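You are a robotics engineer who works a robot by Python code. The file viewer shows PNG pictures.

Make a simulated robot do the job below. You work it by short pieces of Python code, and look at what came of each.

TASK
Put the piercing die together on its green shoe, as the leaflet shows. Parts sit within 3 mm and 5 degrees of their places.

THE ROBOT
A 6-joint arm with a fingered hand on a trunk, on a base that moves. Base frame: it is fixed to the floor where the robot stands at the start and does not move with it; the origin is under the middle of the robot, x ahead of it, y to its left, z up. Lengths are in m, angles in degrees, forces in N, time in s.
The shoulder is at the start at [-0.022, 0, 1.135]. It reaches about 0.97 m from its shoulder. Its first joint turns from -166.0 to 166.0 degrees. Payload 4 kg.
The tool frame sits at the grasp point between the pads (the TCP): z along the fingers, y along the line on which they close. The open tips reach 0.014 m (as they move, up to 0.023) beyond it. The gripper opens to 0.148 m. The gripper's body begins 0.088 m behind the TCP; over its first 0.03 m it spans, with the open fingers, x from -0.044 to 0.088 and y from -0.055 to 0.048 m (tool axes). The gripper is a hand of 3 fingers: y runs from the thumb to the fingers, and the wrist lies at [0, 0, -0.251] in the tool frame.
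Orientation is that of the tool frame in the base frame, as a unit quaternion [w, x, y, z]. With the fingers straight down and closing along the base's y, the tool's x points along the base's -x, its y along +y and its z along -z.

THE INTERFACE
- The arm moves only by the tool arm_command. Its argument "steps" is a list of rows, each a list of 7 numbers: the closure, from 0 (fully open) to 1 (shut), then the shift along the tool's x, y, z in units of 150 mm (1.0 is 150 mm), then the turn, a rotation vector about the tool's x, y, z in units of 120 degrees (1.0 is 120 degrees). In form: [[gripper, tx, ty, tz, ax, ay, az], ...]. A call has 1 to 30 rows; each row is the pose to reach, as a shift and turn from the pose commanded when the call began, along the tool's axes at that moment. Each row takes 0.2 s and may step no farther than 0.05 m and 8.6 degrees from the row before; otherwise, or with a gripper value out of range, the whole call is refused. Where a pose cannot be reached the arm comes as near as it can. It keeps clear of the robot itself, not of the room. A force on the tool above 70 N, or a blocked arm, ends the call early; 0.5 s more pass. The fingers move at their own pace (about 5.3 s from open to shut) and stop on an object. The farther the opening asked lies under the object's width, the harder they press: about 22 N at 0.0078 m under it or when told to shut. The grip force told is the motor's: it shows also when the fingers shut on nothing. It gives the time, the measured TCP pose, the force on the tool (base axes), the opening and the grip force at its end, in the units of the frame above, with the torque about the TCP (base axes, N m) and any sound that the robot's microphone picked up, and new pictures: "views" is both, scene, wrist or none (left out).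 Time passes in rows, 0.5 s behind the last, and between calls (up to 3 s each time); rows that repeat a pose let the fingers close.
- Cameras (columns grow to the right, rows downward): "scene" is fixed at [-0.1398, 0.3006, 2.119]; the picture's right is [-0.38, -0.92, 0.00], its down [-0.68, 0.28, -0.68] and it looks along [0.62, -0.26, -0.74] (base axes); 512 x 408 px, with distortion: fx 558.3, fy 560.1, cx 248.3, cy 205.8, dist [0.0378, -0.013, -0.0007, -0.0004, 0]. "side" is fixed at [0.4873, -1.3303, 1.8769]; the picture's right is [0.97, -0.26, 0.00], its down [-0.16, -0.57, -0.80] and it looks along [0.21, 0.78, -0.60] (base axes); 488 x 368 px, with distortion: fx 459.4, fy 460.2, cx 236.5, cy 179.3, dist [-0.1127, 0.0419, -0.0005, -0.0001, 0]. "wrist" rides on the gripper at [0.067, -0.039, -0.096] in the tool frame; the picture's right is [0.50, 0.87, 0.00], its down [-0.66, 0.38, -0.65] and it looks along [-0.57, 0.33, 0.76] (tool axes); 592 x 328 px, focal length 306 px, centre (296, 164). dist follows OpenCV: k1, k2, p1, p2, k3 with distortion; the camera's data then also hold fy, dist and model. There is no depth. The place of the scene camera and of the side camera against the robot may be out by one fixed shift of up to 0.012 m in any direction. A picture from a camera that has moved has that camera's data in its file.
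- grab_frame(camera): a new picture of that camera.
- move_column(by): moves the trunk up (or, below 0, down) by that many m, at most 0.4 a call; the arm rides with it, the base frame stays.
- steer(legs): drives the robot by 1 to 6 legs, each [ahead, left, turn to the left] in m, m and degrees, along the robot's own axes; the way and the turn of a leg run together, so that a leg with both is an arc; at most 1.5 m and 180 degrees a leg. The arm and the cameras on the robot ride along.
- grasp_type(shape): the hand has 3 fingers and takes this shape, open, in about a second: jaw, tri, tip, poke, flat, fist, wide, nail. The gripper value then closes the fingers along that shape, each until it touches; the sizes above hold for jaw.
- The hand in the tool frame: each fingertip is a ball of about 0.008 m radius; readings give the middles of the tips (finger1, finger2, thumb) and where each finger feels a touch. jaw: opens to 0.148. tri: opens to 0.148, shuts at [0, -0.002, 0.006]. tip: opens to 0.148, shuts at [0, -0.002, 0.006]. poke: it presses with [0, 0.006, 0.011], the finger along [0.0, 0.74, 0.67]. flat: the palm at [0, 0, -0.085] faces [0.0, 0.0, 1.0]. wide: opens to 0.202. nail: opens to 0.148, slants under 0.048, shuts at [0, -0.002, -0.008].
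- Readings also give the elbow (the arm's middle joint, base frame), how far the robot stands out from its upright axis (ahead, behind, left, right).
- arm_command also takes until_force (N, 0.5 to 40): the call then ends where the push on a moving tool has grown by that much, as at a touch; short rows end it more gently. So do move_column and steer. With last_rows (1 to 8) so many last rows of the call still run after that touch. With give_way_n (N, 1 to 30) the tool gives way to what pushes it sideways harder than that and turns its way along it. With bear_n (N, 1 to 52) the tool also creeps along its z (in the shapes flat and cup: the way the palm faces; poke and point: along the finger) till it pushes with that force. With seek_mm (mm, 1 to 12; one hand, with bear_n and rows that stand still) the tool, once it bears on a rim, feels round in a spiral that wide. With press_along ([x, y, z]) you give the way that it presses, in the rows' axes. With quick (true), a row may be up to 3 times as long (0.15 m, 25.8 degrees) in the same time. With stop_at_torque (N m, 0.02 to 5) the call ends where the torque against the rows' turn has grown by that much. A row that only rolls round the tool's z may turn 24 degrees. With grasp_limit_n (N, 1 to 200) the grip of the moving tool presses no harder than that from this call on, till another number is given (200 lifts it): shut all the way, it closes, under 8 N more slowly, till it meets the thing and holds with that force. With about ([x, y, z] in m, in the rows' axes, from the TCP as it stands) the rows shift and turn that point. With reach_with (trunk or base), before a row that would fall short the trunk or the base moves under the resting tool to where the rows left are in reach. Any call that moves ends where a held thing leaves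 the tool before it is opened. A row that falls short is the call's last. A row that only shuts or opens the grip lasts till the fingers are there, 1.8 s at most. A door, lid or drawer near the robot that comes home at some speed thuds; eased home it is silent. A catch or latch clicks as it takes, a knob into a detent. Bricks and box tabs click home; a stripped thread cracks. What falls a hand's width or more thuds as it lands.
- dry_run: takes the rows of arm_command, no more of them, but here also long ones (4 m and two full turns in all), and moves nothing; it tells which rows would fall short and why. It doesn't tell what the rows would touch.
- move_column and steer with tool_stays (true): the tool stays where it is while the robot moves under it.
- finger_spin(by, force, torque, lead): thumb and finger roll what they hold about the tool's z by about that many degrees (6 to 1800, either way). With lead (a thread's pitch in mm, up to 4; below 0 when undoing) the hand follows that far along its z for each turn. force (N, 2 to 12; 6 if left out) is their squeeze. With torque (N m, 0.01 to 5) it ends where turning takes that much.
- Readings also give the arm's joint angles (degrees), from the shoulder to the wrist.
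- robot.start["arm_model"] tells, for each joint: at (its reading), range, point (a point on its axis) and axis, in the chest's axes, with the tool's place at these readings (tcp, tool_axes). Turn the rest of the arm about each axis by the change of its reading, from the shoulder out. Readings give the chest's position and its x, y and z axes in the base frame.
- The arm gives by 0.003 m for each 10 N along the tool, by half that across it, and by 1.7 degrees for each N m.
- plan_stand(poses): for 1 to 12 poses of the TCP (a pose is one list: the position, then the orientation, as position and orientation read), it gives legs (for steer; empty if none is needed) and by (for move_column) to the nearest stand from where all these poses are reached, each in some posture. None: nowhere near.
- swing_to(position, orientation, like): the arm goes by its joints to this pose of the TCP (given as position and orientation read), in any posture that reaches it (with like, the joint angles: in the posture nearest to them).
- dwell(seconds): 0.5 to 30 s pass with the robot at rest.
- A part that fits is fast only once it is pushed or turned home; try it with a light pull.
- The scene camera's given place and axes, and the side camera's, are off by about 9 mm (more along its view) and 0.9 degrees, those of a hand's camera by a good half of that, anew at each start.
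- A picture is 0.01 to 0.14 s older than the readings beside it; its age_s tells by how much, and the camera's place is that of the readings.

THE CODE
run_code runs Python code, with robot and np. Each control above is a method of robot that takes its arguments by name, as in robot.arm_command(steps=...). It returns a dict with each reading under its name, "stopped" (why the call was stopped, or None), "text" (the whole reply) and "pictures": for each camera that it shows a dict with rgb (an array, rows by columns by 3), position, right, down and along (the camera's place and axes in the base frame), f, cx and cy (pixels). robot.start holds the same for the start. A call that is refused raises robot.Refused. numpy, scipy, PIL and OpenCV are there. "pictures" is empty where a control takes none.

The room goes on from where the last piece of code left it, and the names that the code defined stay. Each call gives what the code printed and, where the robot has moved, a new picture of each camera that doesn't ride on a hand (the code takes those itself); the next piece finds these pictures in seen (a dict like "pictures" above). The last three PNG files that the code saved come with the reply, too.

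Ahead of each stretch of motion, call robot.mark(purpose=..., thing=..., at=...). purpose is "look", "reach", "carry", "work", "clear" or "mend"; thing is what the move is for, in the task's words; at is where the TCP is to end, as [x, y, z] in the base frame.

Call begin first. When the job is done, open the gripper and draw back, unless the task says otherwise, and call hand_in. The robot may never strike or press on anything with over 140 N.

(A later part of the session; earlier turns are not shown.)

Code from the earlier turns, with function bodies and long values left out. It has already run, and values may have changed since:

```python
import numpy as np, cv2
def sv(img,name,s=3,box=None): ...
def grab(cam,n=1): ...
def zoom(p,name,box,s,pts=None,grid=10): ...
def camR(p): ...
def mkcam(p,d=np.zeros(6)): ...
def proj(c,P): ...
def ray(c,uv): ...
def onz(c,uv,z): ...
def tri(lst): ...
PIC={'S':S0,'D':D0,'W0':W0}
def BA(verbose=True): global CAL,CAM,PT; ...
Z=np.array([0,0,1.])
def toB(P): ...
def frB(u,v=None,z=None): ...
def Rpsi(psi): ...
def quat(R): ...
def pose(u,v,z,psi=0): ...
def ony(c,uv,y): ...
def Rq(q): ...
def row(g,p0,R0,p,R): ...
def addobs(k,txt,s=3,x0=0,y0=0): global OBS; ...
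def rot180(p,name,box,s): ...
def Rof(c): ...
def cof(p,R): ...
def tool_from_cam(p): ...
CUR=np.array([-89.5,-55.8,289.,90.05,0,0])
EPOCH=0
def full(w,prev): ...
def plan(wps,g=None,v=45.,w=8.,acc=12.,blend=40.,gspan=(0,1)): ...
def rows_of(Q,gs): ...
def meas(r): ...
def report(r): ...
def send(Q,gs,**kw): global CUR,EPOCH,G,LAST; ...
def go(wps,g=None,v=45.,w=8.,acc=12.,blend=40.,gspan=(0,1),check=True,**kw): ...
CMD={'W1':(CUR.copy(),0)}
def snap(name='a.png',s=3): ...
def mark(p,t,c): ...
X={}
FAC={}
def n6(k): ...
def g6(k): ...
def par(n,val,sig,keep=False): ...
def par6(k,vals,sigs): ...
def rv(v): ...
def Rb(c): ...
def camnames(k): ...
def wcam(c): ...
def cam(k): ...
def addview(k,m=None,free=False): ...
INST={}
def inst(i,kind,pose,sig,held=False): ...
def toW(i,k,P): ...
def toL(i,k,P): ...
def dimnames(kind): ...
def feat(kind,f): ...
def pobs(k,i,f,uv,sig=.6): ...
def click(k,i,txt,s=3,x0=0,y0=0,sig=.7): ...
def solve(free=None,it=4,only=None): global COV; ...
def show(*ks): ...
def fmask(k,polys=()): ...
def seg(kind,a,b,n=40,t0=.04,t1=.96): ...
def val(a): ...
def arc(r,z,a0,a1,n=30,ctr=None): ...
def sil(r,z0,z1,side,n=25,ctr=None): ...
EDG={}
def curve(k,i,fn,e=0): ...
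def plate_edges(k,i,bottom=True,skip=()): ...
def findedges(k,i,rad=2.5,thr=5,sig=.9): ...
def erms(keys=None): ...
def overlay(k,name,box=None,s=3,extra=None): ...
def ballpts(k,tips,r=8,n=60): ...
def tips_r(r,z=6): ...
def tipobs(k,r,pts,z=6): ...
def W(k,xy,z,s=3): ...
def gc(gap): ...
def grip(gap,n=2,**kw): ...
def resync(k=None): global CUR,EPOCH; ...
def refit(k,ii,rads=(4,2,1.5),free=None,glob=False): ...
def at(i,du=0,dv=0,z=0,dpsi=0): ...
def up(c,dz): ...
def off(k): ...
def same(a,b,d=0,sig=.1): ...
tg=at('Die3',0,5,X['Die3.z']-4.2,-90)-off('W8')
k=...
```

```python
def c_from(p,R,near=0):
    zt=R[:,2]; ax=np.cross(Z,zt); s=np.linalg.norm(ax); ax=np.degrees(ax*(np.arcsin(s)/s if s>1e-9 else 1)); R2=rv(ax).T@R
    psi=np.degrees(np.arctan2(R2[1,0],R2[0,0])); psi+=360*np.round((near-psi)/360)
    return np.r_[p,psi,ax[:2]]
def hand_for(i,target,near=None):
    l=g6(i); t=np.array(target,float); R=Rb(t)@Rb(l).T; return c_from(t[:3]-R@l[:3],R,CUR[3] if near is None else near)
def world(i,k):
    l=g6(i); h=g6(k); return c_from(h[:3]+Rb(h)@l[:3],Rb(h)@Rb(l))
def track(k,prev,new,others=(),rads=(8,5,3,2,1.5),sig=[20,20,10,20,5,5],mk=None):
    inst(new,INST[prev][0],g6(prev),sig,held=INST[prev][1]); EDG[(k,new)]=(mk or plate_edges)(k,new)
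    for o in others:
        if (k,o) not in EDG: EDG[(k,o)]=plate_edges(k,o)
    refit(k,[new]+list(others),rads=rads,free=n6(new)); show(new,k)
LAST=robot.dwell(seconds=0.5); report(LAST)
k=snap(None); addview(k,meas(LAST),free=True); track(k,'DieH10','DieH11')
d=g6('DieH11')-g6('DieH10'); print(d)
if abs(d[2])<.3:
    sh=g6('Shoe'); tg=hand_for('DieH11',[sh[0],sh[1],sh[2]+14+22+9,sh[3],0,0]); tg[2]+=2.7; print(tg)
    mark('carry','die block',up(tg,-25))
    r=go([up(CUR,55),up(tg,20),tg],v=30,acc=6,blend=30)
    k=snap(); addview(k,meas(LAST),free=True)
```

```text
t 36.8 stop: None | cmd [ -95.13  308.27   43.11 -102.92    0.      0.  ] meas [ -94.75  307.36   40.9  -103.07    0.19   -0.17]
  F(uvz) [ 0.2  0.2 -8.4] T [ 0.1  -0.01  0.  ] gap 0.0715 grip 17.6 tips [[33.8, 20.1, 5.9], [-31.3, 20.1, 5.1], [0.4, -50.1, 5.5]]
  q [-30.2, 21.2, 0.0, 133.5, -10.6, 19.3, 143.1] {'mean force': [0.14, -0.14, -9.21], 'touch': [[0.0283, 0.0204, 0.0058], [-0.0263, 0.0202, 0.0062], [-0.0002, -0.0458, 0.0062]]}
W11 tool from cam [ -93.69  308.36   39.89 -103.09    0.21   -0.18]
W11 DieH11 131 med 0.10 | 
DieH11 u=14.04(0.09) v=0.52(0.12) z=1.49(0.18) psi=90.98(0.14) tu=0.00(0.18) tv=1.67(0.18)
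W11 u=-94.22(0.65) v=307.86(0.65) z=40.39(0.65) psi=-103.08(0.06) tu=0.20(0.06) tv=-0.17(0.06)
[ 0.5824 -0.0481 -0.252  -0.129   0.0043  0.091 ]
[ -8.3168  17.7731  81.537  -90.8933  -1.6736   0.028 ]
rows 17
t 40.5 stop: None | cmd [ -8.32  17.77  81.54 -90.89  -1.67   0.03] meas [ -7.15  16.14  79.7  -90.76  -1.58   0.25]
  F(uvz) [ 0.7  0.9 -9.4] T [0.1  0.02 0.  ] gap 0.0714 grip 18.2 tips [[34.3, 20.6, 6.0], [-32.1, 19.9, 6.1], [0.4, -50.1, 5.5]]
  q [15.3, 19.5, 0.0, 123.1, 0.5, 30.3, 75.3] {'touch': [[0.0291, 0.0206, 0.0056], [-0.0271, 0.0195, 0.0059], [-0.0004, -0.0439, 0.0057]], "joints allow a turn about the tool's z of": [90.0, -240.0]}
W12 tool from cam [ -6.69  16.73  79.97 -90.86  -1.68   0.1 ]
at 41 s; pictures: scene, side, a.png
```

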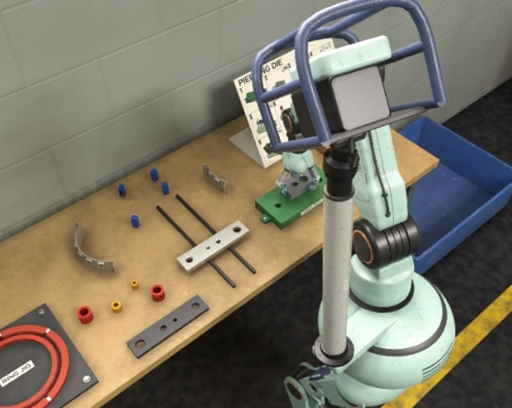

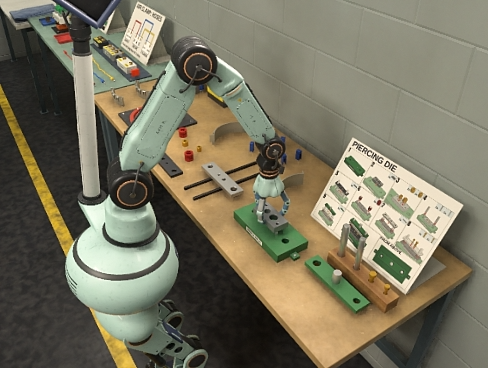

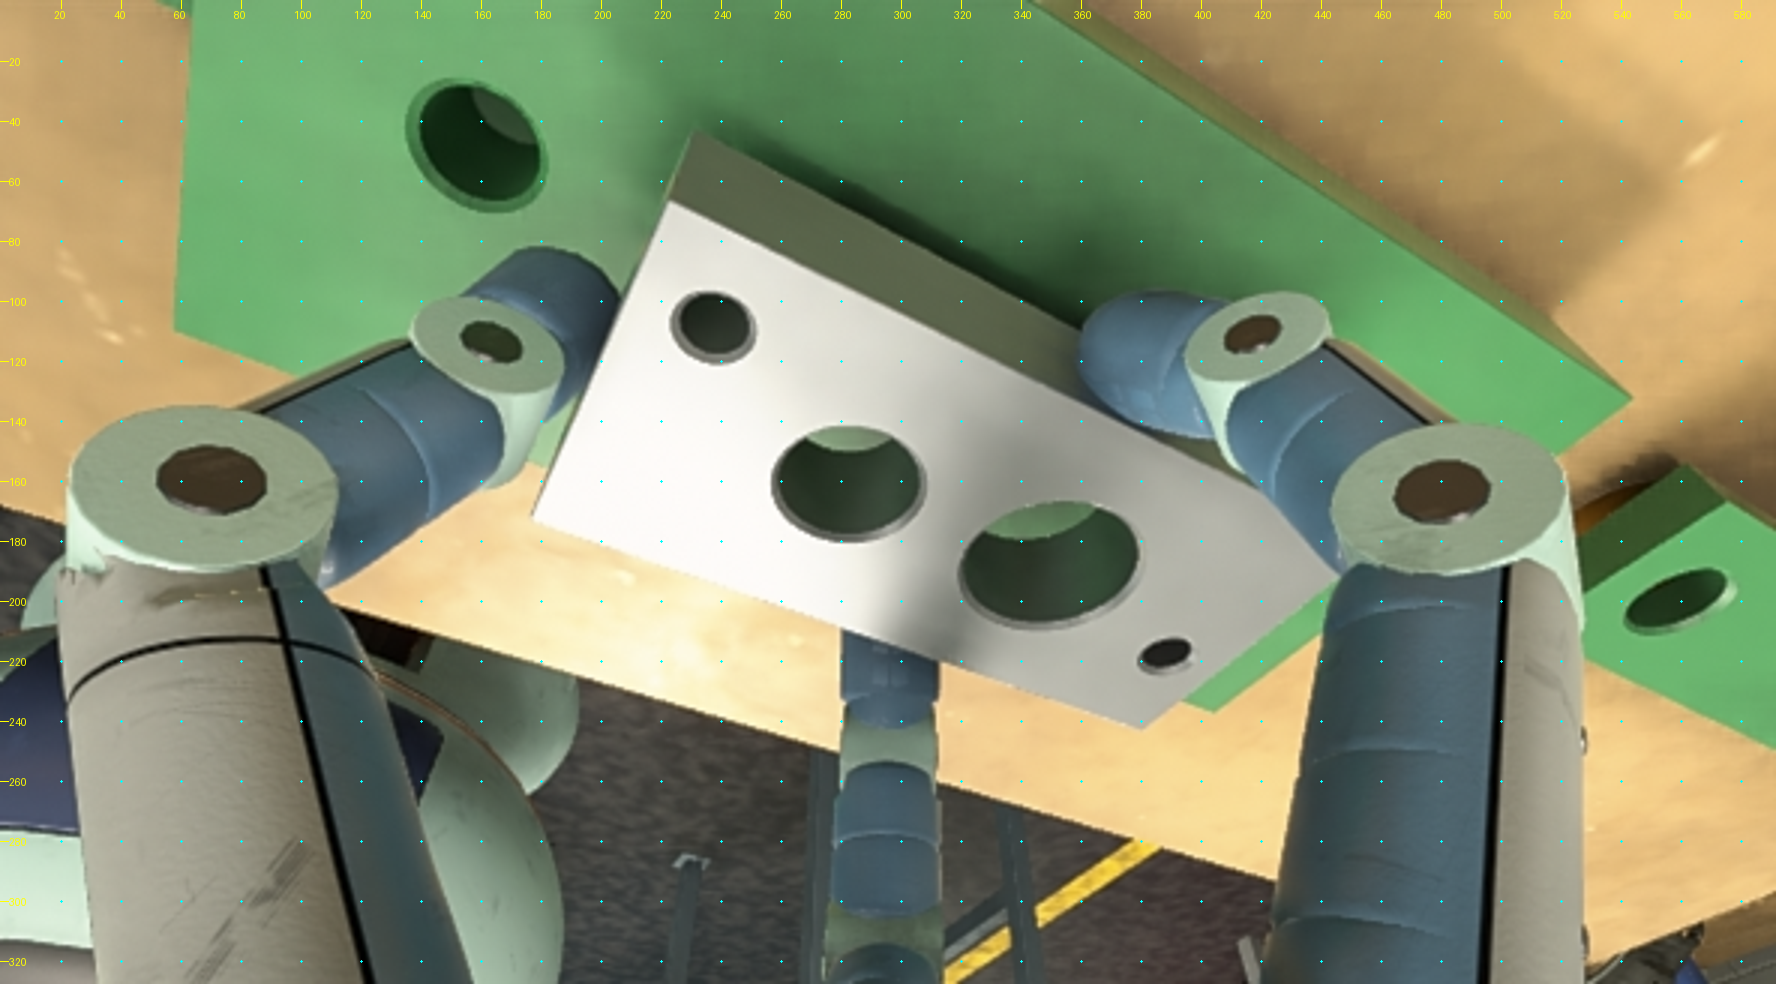

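```python
click('W12','Shoe','LN 174,330;RF 1634,398;RN 1213,713;pL 477,145')
click('W12','Top0','RF 1730,501;RFb 1688,464;pR 1680,601')
solve(free=n6('W12'))
track('W12','DieH11','DieH12',['Shoe','Top0'],rads=(4,2,1.5))
solve(it=2); refit('W12',['DieH12','Shoe','Top0'],rads=(1.5,),glob=True)
show('calW','Shoe','W12','DieH12','shoe','die','g','top','Top0')
print('die in world',world('DieH12','W12'),'rel',world('DieH12','W12')-g6('Shoe'))
overlay('W12','a.png')
```

```text
W12 DieH12 132 med 0.11 | W12 Shoe 54 med 0.09 | W12 Top0 61 med 0.39 | 
DieH12 u=14.75(0.09) v=0.21(0.12) z=1.51(0.19) psi=90.53(0.13) tu=0.40(0.18) tv=2.00(0.18)
W12 u=-6.27(0.10) v=17.32(0.15) z=80.14(0.14) psi=-90.73(0.04) tu=-1.55(0.05) tv=0.19(0.06)
W12 DieH12 132 med 0.11 | W12 Shoe 56 med 0.12 | W12 Top0 58 med 0.12 | 
calW u=0.87(0.24) v=-3.45(0.37) z=-10.99(0.47) psi=0.30(0.04) tu=0.01(0.05) tv=-0.41(0.06)
Shoe u=-8.27(0.33) v=3.66(0.32) z=35.87(0.59) psi=0.08(0.07) tu=-0.00(0.03) tv=-0.00(0.03)
W12 u=-6.74(0.38) v=17.02(0.37) z=80.18(0.32) psi=-90.79(0.05) tu=-1.59(0.06) tv=0.19(0.06)
DieH12 u=14.56(0.21) v=0.41(0.24) z=1.68(0.58) psi=90.53(0.15) tu=0.36(0.21) tv=2.05(0.19)
shoe L=248.90(0.34) W=119.19(0.19) T=30.97(0.18)
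die L=115.08(0.21) W=55.64(0.11) T=21.48(0.16)
g p=84.78(0.18) hL=20.22(0.14) hR=-15.73(0.15) dLu=15.11(0.12) dRu=-8.00(0.14) dv=46.89(0.12) dH=13.74(0.39)
top L=219.62(0.64) W=52.16(0.25) T=13.92(0.28) H=36.53(1.34)
Top0 u=18.53(0.63) v=-287.25(0.61) z=28.32(0.66) psi=180.35(0.15) tu=0.00(0.03) tv=-0.00(0.03)
die in world [-6.5249  2.5023 82.2653 -0.2546  0.4464 -0.193 ] rel [ 1.7458 -1.1597 46.3987 -0.3377  0.4509 -0.1884]
at 41 s; pictures: a.png
```

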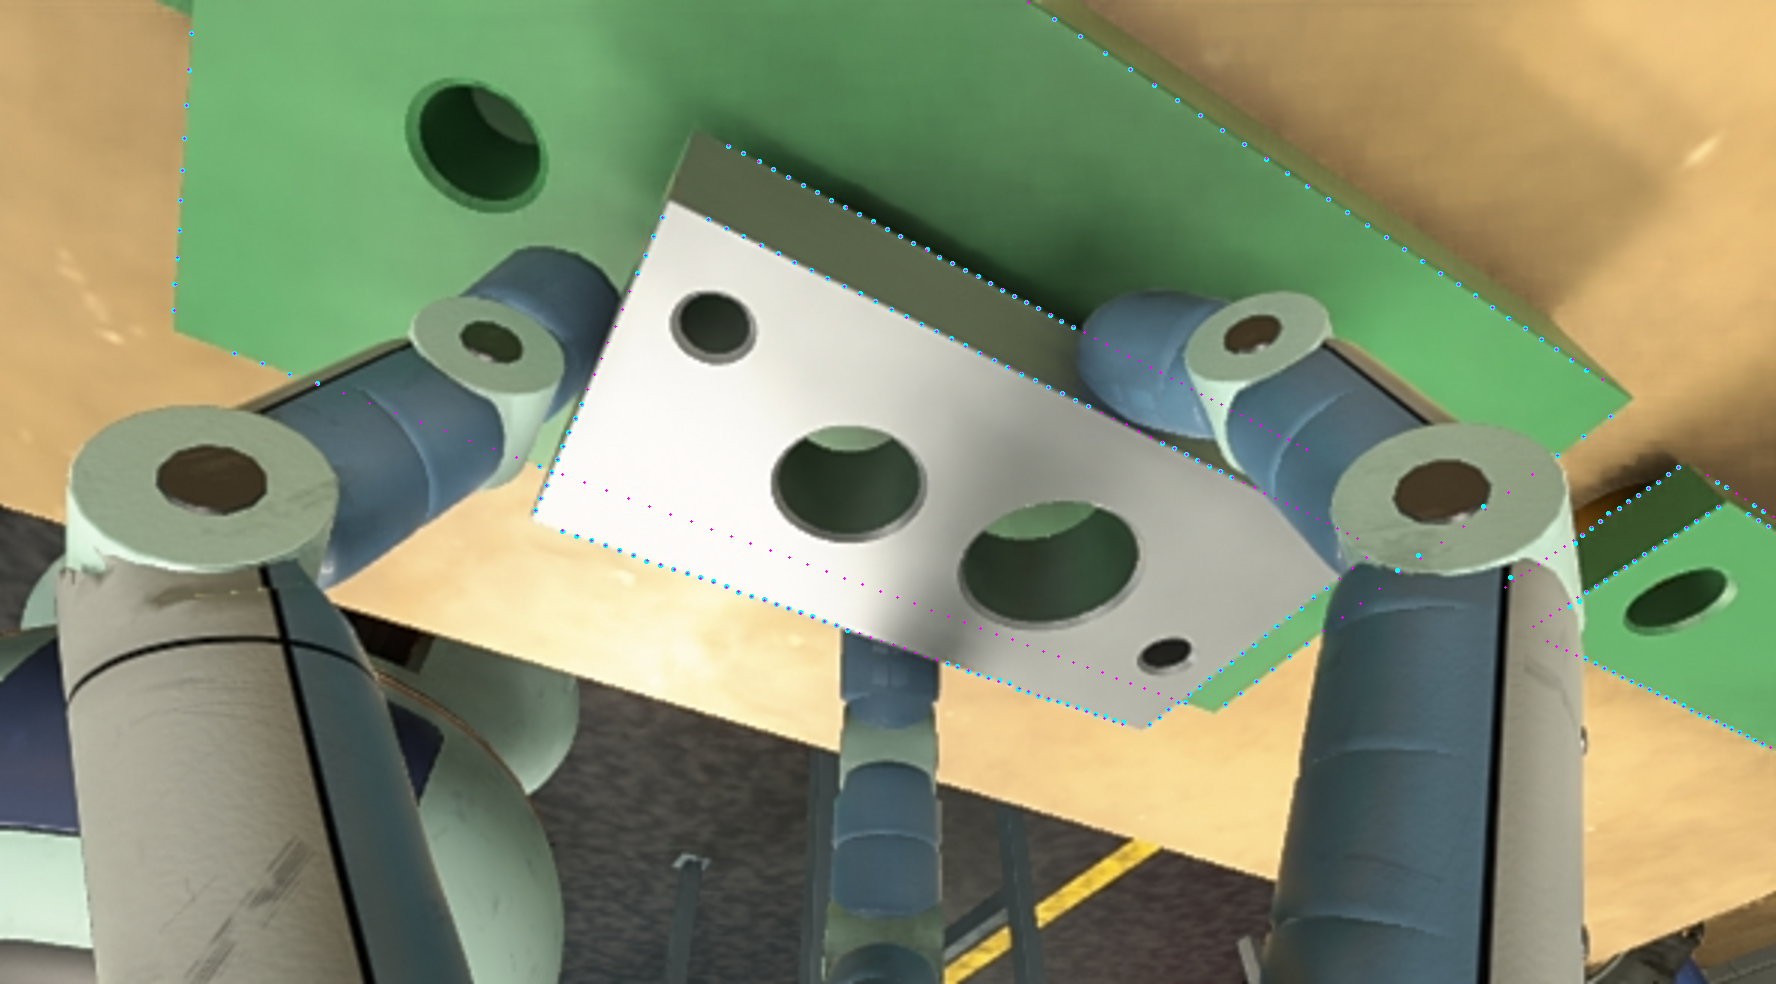

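```python
def aim(i,k,target):
    return CMD[k][0]+hand_for(i,target,near=g6(k)[3])-g6(k)
def shoe_at(v=0,z=0,u=0):
    sh=g6('Shoe'); return np.r_[sh[:3]+Rb(sh)@np.array([u,v,z]),sh[3],0,0]
a=aim('DieH12','W12',shoe_at(z=22+14+4)); b=aim('DieH12','W12',shoe_at(z=22-3))
print(a,b)
r=go([a,b],v=3,acc=2,blend=1.5,until_force=6)
k=snap()
if r['stopped']: resync(k)
else: addview(k,meas(LAST),free=True)
track(k,'DieH12','DieH13',['Shoe','Top0'],rads=(6,4,2,1.5))
print('rel',world('DieH13',k)-g6('Shoe'))
```

```text
[-10.1585  18.9178  75.0261 -90.5536  -2.1222   0.2089] [-10.1568  18.9161  54.0261 -90.5536  -2.1222   0.2089]
rows 11
!! STOPPED: CUR needs a resync
t 43.7 stop: stopped in row 11: the force on the tool changed by as much as was asked; the commanded pose now lies on the row's line, as far along as the tool got | cmd [-10.16  18.92  54.03 -90.55  -2.12   0.21] meas [ -8.48  17.59  55.4  -90.76  -2.07   0.1 ]
  F(uvz) [-0.  -0.1 -8.6] T [0.18 0.01 0.04] gap 0.0713 grip 17.6 tips [[33.7, 22.7, 5.9], [-31.9, 21.1, 6.7], [0.4, -48.7, 6.7]]
  q [14.8, 22.5, 0.0, 123.9, -0.6, 26.3, 76.7] {'touch': [[0.0298, 0.0224, 0.0055], [-0.027, 0.0219, 0.0058], [-0.0007, -0.044, 0.0061]], "joints allow a turn about the tool's z of": [90.0, -250.0], 'stopped in row 11': "the force on the tool changed by as much as was asked; the commanded pose now lies on the row's line, as far along as the tool got"}
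W13 tool from cam [ -9.44  19.22  55.85 -90.87  -2.14   0.15]
resync [ -8.96  18.41  55.63 -90.81  -2.11   0.12]
W13 DieH13 130 med 0.06 | W13 Shoe 84 med 0.14 | W13 Top0 51 med 0.09 | 
DieH13 u=14.89(0.08) v=0.58(0.12) z=1.73(0.19) psi=90.84(0.13) tu=0.19(0.18) tv=2.00(0.17)
W13 u=-8.59(0.08) v=18.70(0.13) z=55.77(0.11) psi=-90.77(0.04) tu=-2.08(0.04) tv=0.14(0.05)
rel [ 0.0661  0.2166 22.1783 -0.0088 -0.0827 -0.0753]
at 44 s; pictures: scene, side, a.png
```

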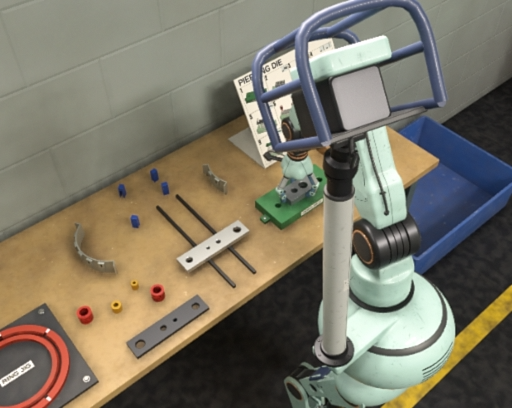

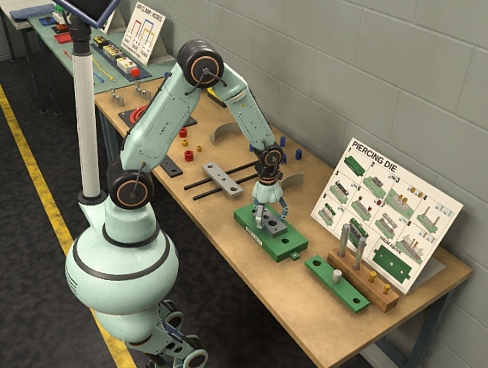

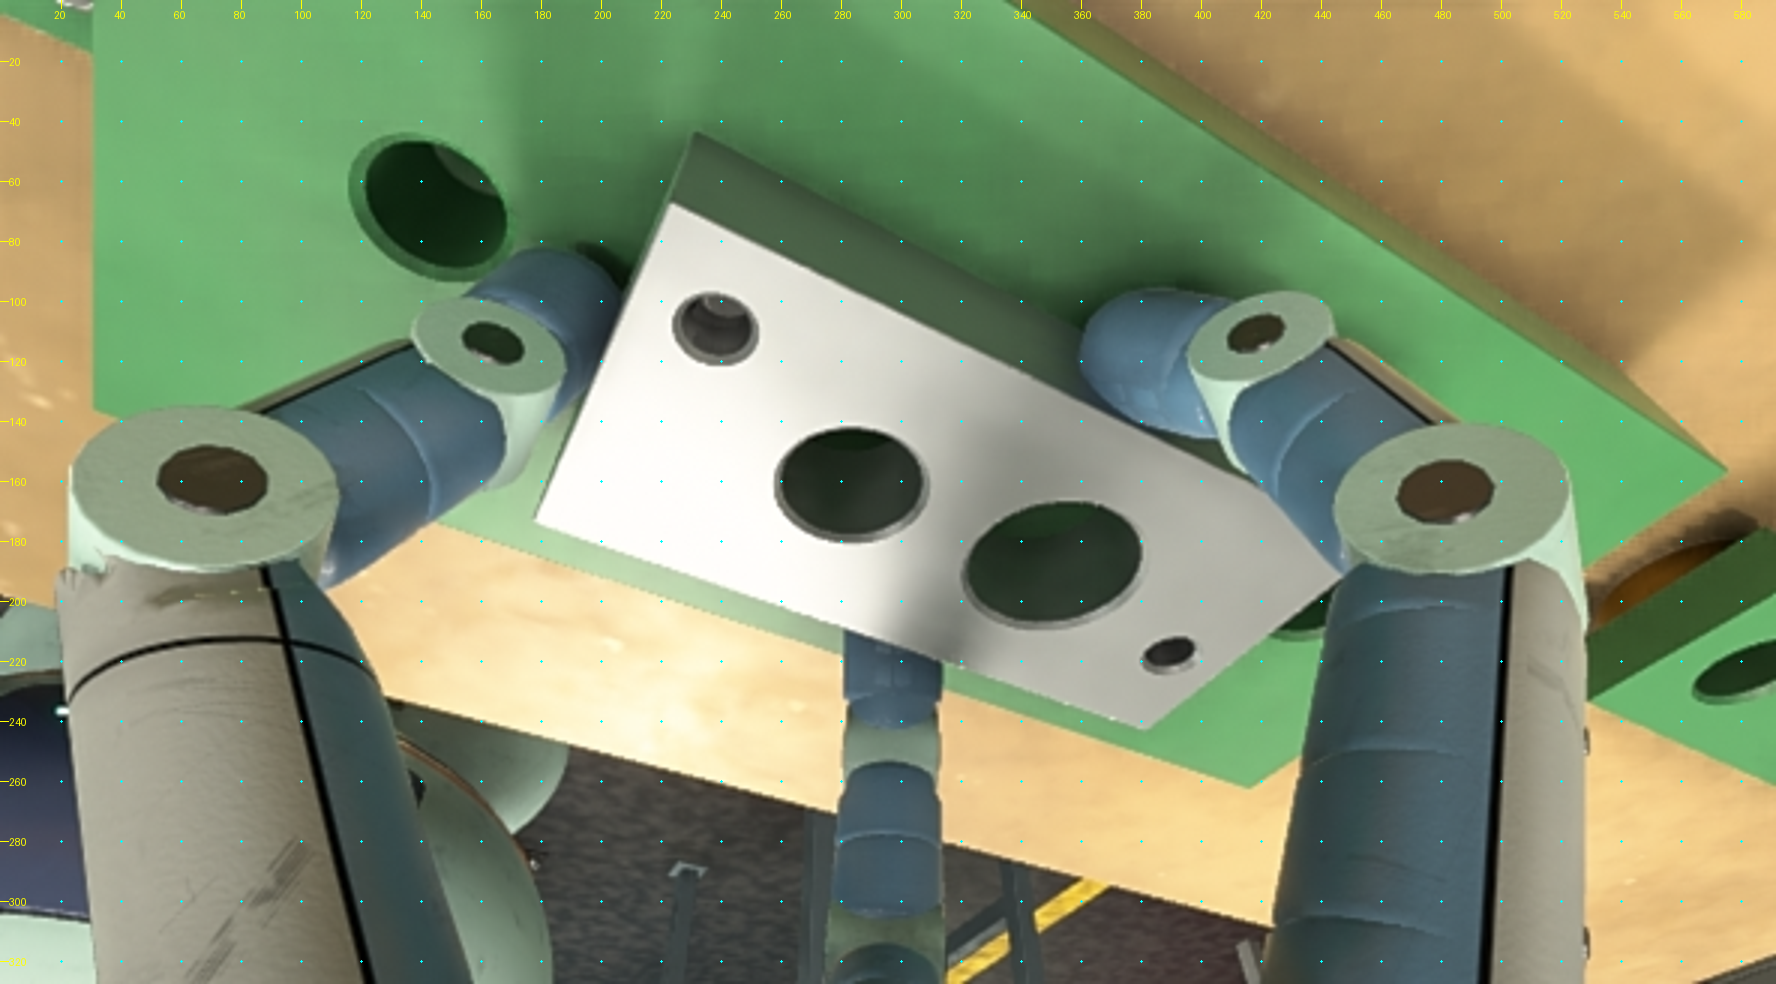

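```python
def sync_line(k,z):
    global CUR,EPOCH
    CUR=CUR.copy(); CUR[2]=z; EPOCH+=1
CUR=b.copy(); sync_line('W13',57.2)
solve(it=2); show('BusL0','BusR0','SprA0','SprB0','PilL0','PilR0','PunL0','PunR0')
mark('clear','die block',up(CUR,45))
grip(100,n=1)
tg=at('BusL0',z=X['BusL0.z']+1.5)
mark('reach','small bush',tg)
c1=up(CUR,55); 
go([c1,up(tg,85),up(tg,22)],g=gc(38),gspan=(.15,.5),blend=35,acc=10)
k=snap(); addview(k,meas(LAST))
```

```text
BusL0 u=36.35(1.63) v=563.25(1.10) z=25.94(1.52) psi=0.00(0.01) tu=0.00(0.03) tv=0.00(0.03)
BusR0 u=8.30(1.57) v=635.53(1.15) z=25.94(1.51) psi=0.00(0.01) tu=0.00(0.03) tv=0.00(0.03)
SprA0 u=-27.75(1.52) v=531.16(1.03) z=35.82(1.50) psi=0.00(0.01) tu=0.00(0.03) tv=0.00(0.03)
SprB0 u=36.36(1.62) v=710.27(1.25) z=35.89(1.52) psi=0.00(0.01) tu=0.00(0.03) tv=0.00(0.03)
PilL0 u=92.62(1.68) v=-290.11(1.42) z=157.14(1.86) psi=0.00(0.01) tu=0.00(0.03) tv=0.00(0.03)
PilR0 u=92.99(1.66) v=-226.46(1.42) z=157.20(1.83) psi=0.00(0.01) tu=0.00(0.03) tv=0.00(0.03)
PunL0 u=92.83(1.74) v=-404.57(1.41) z=71.89(1.92) psi=0.00(0.01) tu=0.00(0.03) tv=0.00(0.03)
PunR0 u=92.58(1.70) v=-350.00(1.39) z=72.55(1.88) psi=0.00(0.01) tu=0.00(0.03) tv=0.00(0.03)
t 44.8 stop: None | cmd [-10.16  18.92  57.2  -90.55  -2.12   0.21] meas [-10.12  17.68  56.1  -90.76  -2.07   0.1 ]
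  F(uvz) [-0.2 -0.6  0.9] T [0.   0.01 0.01] gap 0.0994 grip 0.0 tips [[50.9, 28.9, 5.8], [-49.6, 30.5, 6.4], [0.4, -57.9, 5.9]]
  q [14.7, 22.6, 0.0, 124.0, -0.6, 26.2, 76.7] {'mean force': [-0.07, -0.18, -1.57], "joints allow a turn about the tool's z of": [90.0, -250.0]}
rows 19
t 49.1 stop: None | cmd [ 36.35 563.25  49.44   0.     0.     0.  ] meas [ 37.34 559.9   48.8   -0.21   0.18   0.14]
  F(uvz) [ 0.  -0.2  0.1] T [-0.    0.02  0.02] gap 0.0377 grip 0.1 tips [[23.5, 12.4, 6.5], [-23.4, 13.5, 6.5], [0.0, -27.6, 6.7]]
  q [-44.7, 47.9, 0.0, 75.8, -6.1, 51.4, 48.6] {"joints allow a turn about the tool's z of": [120.0, -220.0]}
W14 tool from cam [ 36.53 562.43  49.5   -0.33   0.24   0.04]
at 49 s; pictures: scene, side, a.png
```

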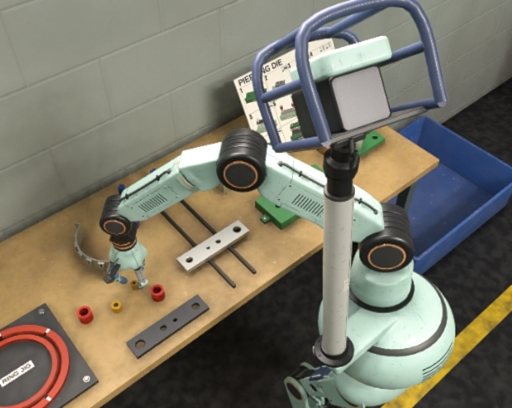

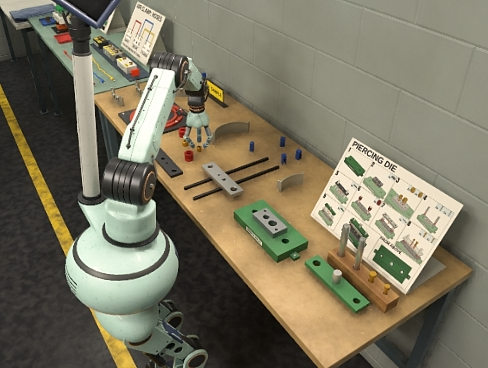

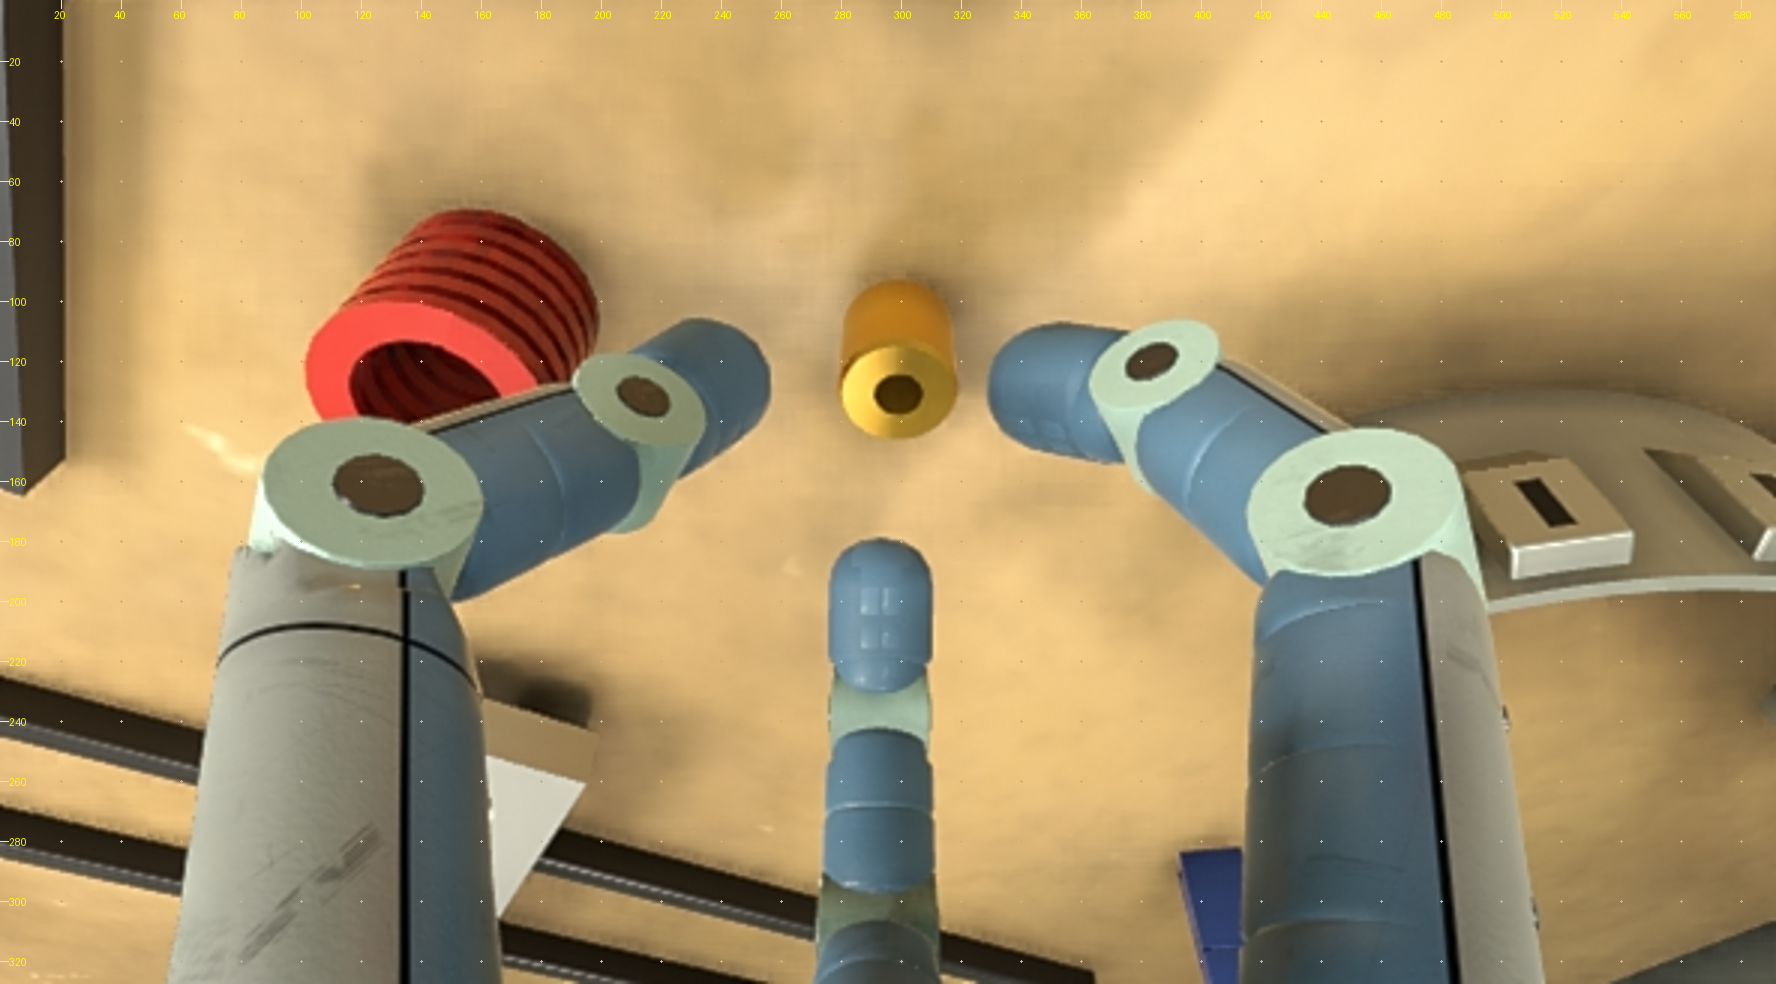

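```python
for n,a,s in [('busL.R',9.5,1),('busL.H',21.5,1),('busL.r',4,1),('busR.R',12.7,1),('busR.H',21.5,1),('busR.r',6,1),('spr.R',17,2),('spr.H',31,2),('spr.r',11,2)]: par(n,a,s)
def cyl_edges(k,i):
    kd=INST[i][0]; H=lambda:-X[kd+'.H']; ch=1 if kd[:3]=='bus' else 0
    return [arc(kd+'.R',0,-180,175,40),arc(kd+'.r',0,-180,170,20),arc(lambda:X[kd+'.R']-ch*.2,H,-70,70,12),sil(kd+'.R',-1,lambda:H()+2,1,10),sil(kd+'.R',-1,lambda:H()+2,-1,10)]
par('table.z',5,3)
def stand(i,hn): FAC['stand:'+i]=([i+'.z',hn,'table.z'],lambda:np.array([(X[i+'.z']-X[hn]-X['table.z'])/.2]),False)
for i,hn in [('Shoe','shoe.T'),('Str0','str.T'),('BusL0','busL.H'),('BusR0','busR.H'),('SprA0','spr.H'),('SprB0','spr.H')]: stand(i,hn)
same('busL.H','busR.H')
k='W14'
click(k,'BusL0','c 898,392',sig=1.5); click(k,'Hol0','LF 586,784'); click(k,'Str0','LN 23,495')
solve(free=n6(k)+n6('BusL0'))
for i in ['BusL0','SprA0']: EDG[(k,i)]=cyl_edges(k,i)
for i in ['Hol0','Str0']: EDG[(k,i)]=plate_edges(k,i)
refit(k,['BusL0','SprA0','Hol0','Str0'],free=n6('BusL0')+n6('SprA0')+dimnames('busL')+dimnames('spr'),glob=True)
show(k,'BusL0','SprA0','busL','spr','table','BusR0','SprB0','Str0','str')
overlay(k,'a.png',(90,50,350,200),6)
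```

```text
W14 BusL0 90 med 0.25 | W14 SprA0 58 med 0.24 | W14 Hol0 58 med 0.11 | W14 Str0 41 med 0.14 | 
W14 u=35.72(0.37) v=561.09(0.45) z=49.20(0.35) psi=-0.27(0.05) tu=0.19(0.06) tv=0.08(0.06)
BusL0 u=37.02(0.45) v=563.99(0.49) z=26.64(0.70) psi=0.00(0.01) tu=0.00(0.03) tv=0.00(0.03)
SprA0 u=-27.36(0.38) v=531.80(0.49) z=36.18(0.66) psi=-0.00(0.01) tu=0.00(0.03) tv=0.00(0.03)
busL R=9.31(0.09) H=21.94(0.38) r=3.96(0.11)
spr R=17.73(0.14) H=31.48(0.33) r=11.39(0.19)
table z=4.72(0.58)
BusR0 u=8.56(1.24) v=635.74(1.04) z=26.64(0.71) psi=0.00(0.01) tu=0.00(0.03) tv=0.00(0.03)
SprB0 u=36.99(1.28) v=710.65(1.10) z=36.20(0.68) psi=0.00(0.01) tu=0.00(0.03) tv=0.00(0.03)
Str0 u=-120.65(0.39) v=561.71(0.44) z=16.41(0.58) psi=180.01(0.11) tu=-0.00(0.03) tv=-0.00(0.03)
str L=219.25(0.53) W=51.61(0.33) T=11.69(0.14)
at 49 s; pictures: a.png
```

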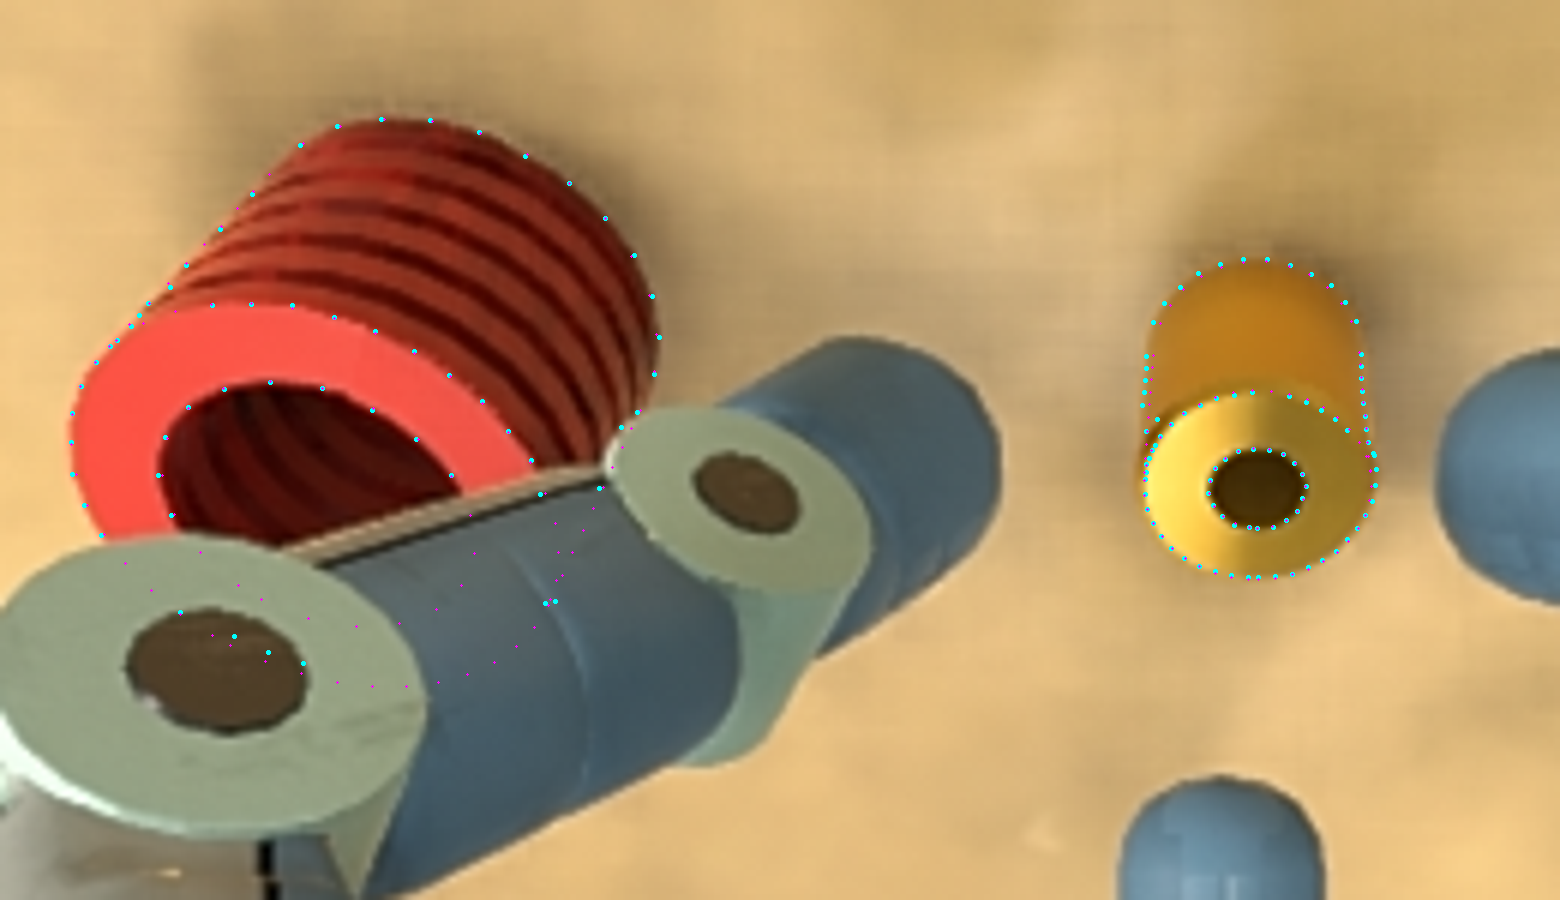

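```python
tg=at('BusL0',z=X['BusL0.z']+0.8)-off('W14')*0.7; print(tg)
go([up(tg,13),tg],v=10,acc=4,blend=5,g=gc(30))
grip(0,n=1,grasp_limit_n=9)
k=snap(None); addview(k,meas(LAST))
zoom(PIC[k],'a.png',(200,70,400,230),8)
```

```text
[ 37.4564 565.5029  27.6109   0.1883   0.       0.    ]
rows 5
t 50.5 stop: None | cmd [ 37.46 565.5   27.61   0.19   0.     0.  ] meas [ 38.42 564.07  26.9    0.21   0.18   0.14]
  F(uvz) [0.5 0.6 0.7] T [ 0.04 -0.01  0.02] gap 0.0287 grip 0.1 tips [[19.1, 11.2, 6.1], [-20.1, 10.4, 5.2], [-0.3, -22.2, 6.3]]
  q [-44.6, 50.5, 0.0, 74.5, -6.2, 49.9, 48.2] {"joints allow a turn about the tool's z of": [120.0, -220.0]}
t 51.8 stop: None | cmd [ 37.46 565.5   27.61   0.19   0.     0.  ] meas [ 38.39 563.97  26.8    0.21   0.18   0.14]
  F(uvz) [ 1.  -0.1  0. ] T [-0.03 -0.01  0.04] gap 0.0155 grip 8.9 tips [[14.2, 8.1, 5.2], [-13.6, 7.9, 6.3], [-0.3, -14.8, 6.0]]
  q [-44.6, 50.5, 0.0, 74.6, -6.2, 49.9, 48.2] {'mean force': [-0.19, -0.26, 0.07], 'touch': [[0.0084, 0.0052, 0.0055], [-0.0089, 0.0052, 0.0061], [-0.0015, -0.0094, 0.0049]], "joints allow a turn about the tool's z of": [120.0, -220.0]}
W15 tool from cam [ 38.9  565.33  26.92   0.17   0.25   0.13]
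at 52 s; pictures: scene, side, a.png
```

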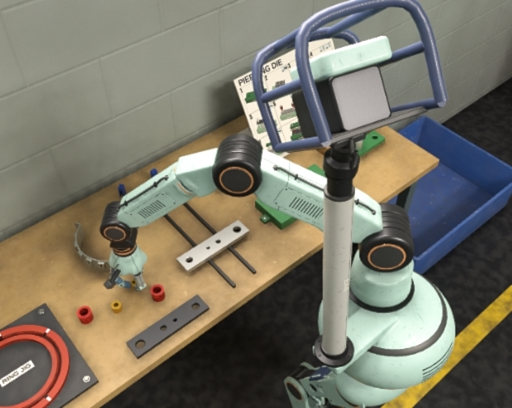

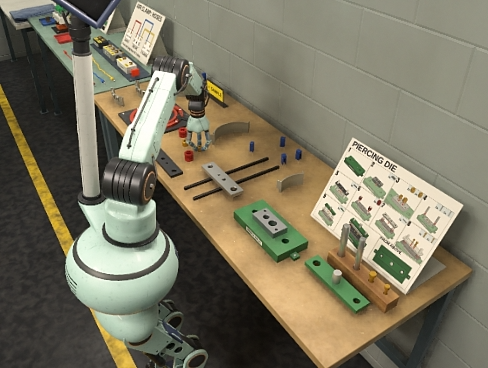

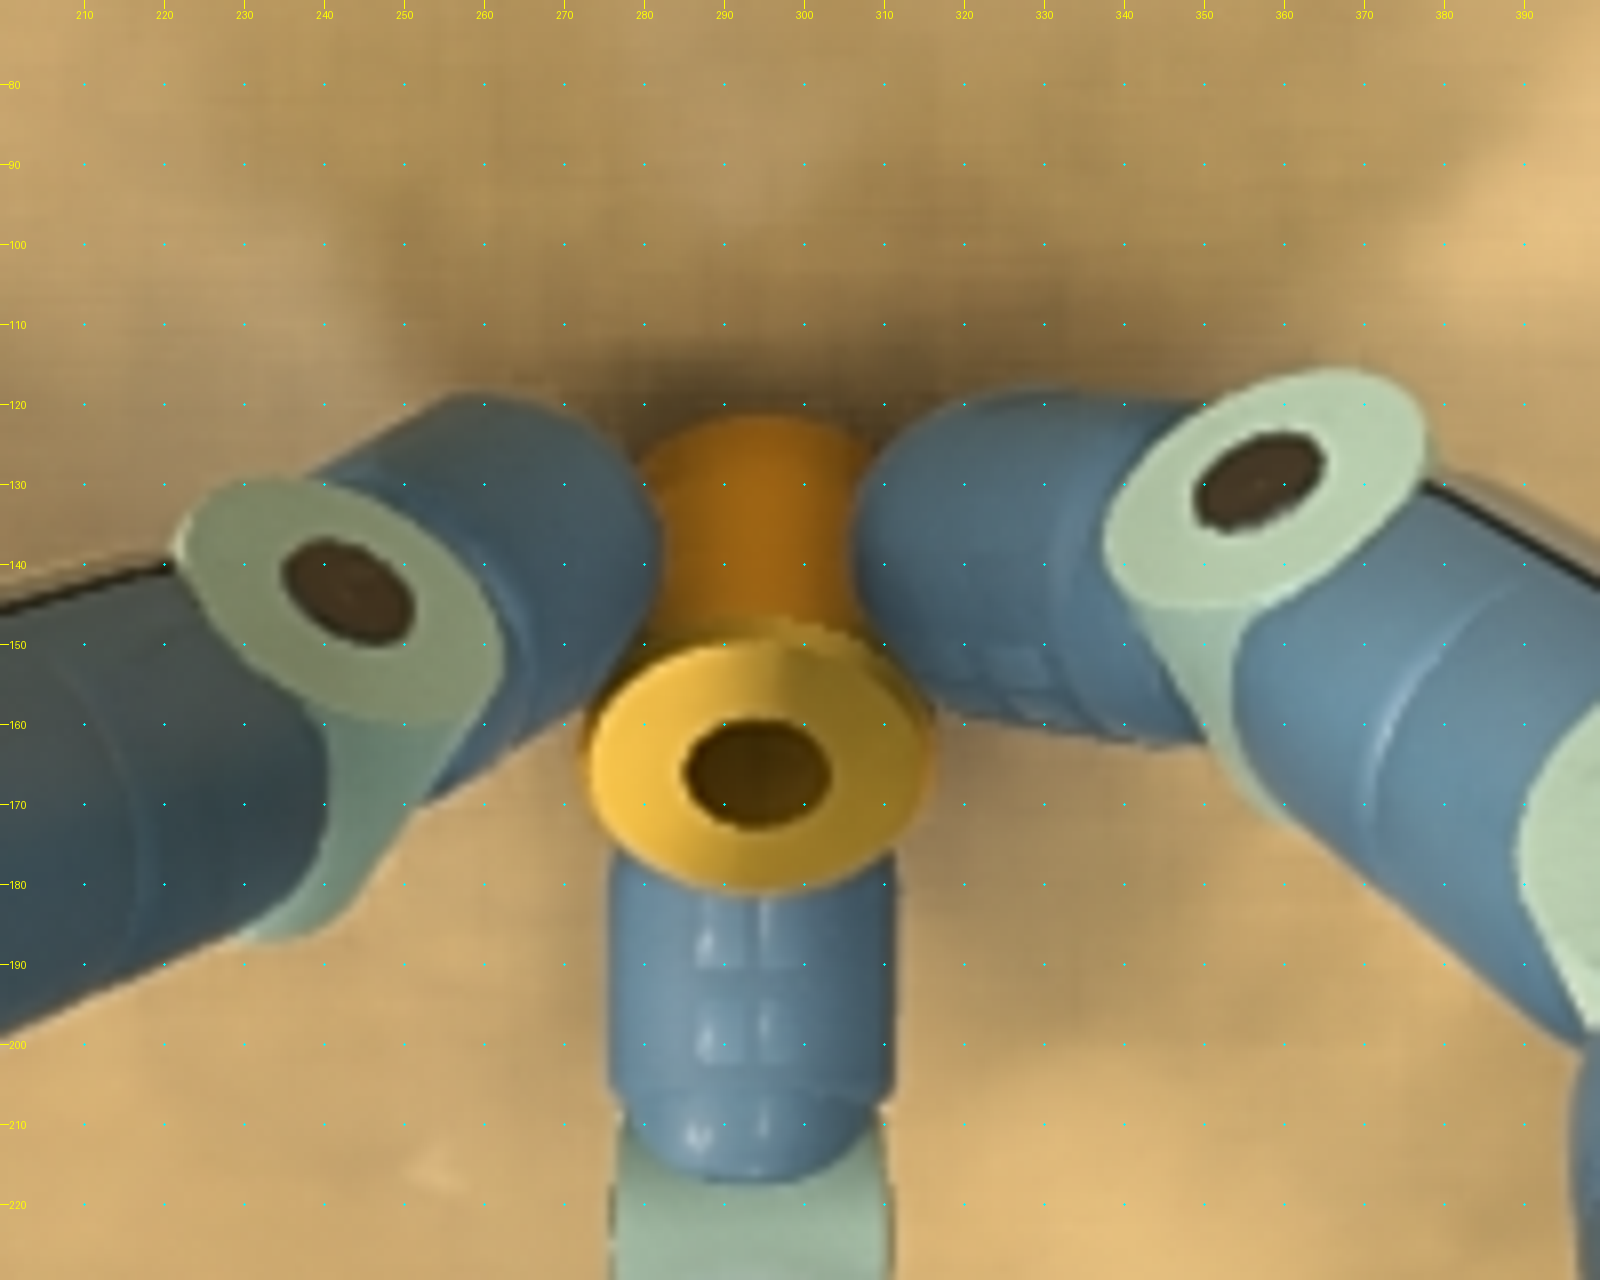

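```python
tg=shoe_at(v=X['g.hL'],z=22+22.2+8)
mark('carry','small bush',up(tg,-15))
r=go([up(CUR,80),up(tg,25),tg],acc=9,blend=35)
k=snap(); addview(k,meas(LAST))
inst('DieS','die',shoe_at(z=22),[2,2,1,1,.03,.03]); same('DieS.z','Shoe.z',22,.3)
inst('BusLH','busL',[0,0,-.3,0,0,0],[3,3,1,.01,3,3],held=True)
def bus_edges(k,i):
    kd=INST[i][0]; H=lambda:-X[kd+'.H']
    return [arc(lambda:X[kd+'.R']-.3,0,-180,175,40),arc(kd+'.r',0,-180,170,20),arc(lambda:X[kd+'.R']-.2,H,-45,45,16)]
EDG[(k,'BusLH')]=bus_edges(k,'BusLH')
for i in ['Shoe','DieS']: EDG[(k,i)]=plate_edges(k,i)
refit(k,['BusLH','Shoe','DieS'],rads=(5,3,2,1.5),free=n6('BusLH')+n6('DieS'))
show(k,'BusLH','DieS','Shoe')
def axis_rel(i,k,ref,zs): return toL(ref,k,toW(i,k,[[0,0,z] for z in zs]))
print(axis_rel('BusLH',k,'DieS',[0,-22]))
overlay(k,'a.png')
```

```text
rows 19
t 56.0 stop: None | cmd [-8.4  23.71 88.02  0.    0.    0.  ] meas [-8.65 21.1  87.2   0.21  0.07 -0.09]
  F(uvz) [-0.4 -0.5 -0.3] T [ 0.01 -0.03  0.  ] gap 0.0154 grip 9.2 tips [[12.3, 8.4, 6.1], [-13.6, 7.9, 6.3], [-0.3, -14.8, 6.0]]
  q [15.6, 18.5, 0.0, 123.2, 3.6, 31.4, -18.7] {'touch': [[0.0083, 0.0046, 0.0055], [-0.0093, 0.0054, 0.0062], [-0.0012, -0.0092, 0.0067]], "joints allow a turn about the tool's z of": [190.0, -150.0]}
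W16 tool from cam [-9.19 22.8  86.57  0.16 -0.04 -0.03]
W16 BusLH 57 med 0.16 | W16 Shoe 70 med 0.16 | W16 DieS 75 med 0.11 | 
W16 u=-9.20(0.11) v=21.99(0.28) z=86.23(0.17) psi=0.19(0.05) tu=0.01(0.05) tv=-0.04(0.06)
BusLH u=0.58(0.30) v=-0.29(0.48) z=1.10(0.70) psi=-0.00(0.01) tu=0.22(0.69) tv=-0.29(0.84)
DieS u=-8.61(0.19) v=3.16(0.28) z=57.85(0.21) psi=-0.21(0.20) tu=-0.00(0.03) tv=0.00(0.03)
Shoe u=-8.39(0.00) v=3.49(0.00) z=35.82(0.00) psi=0.00(0.00) tu=-0.00(0.00) tv=-0.01(0.00)
[[-0.0748 18.5411 29.4791]
 [ 0.0494 18.6304  7.4797]]
at 56 s; pictures: scene, side, a.png
```

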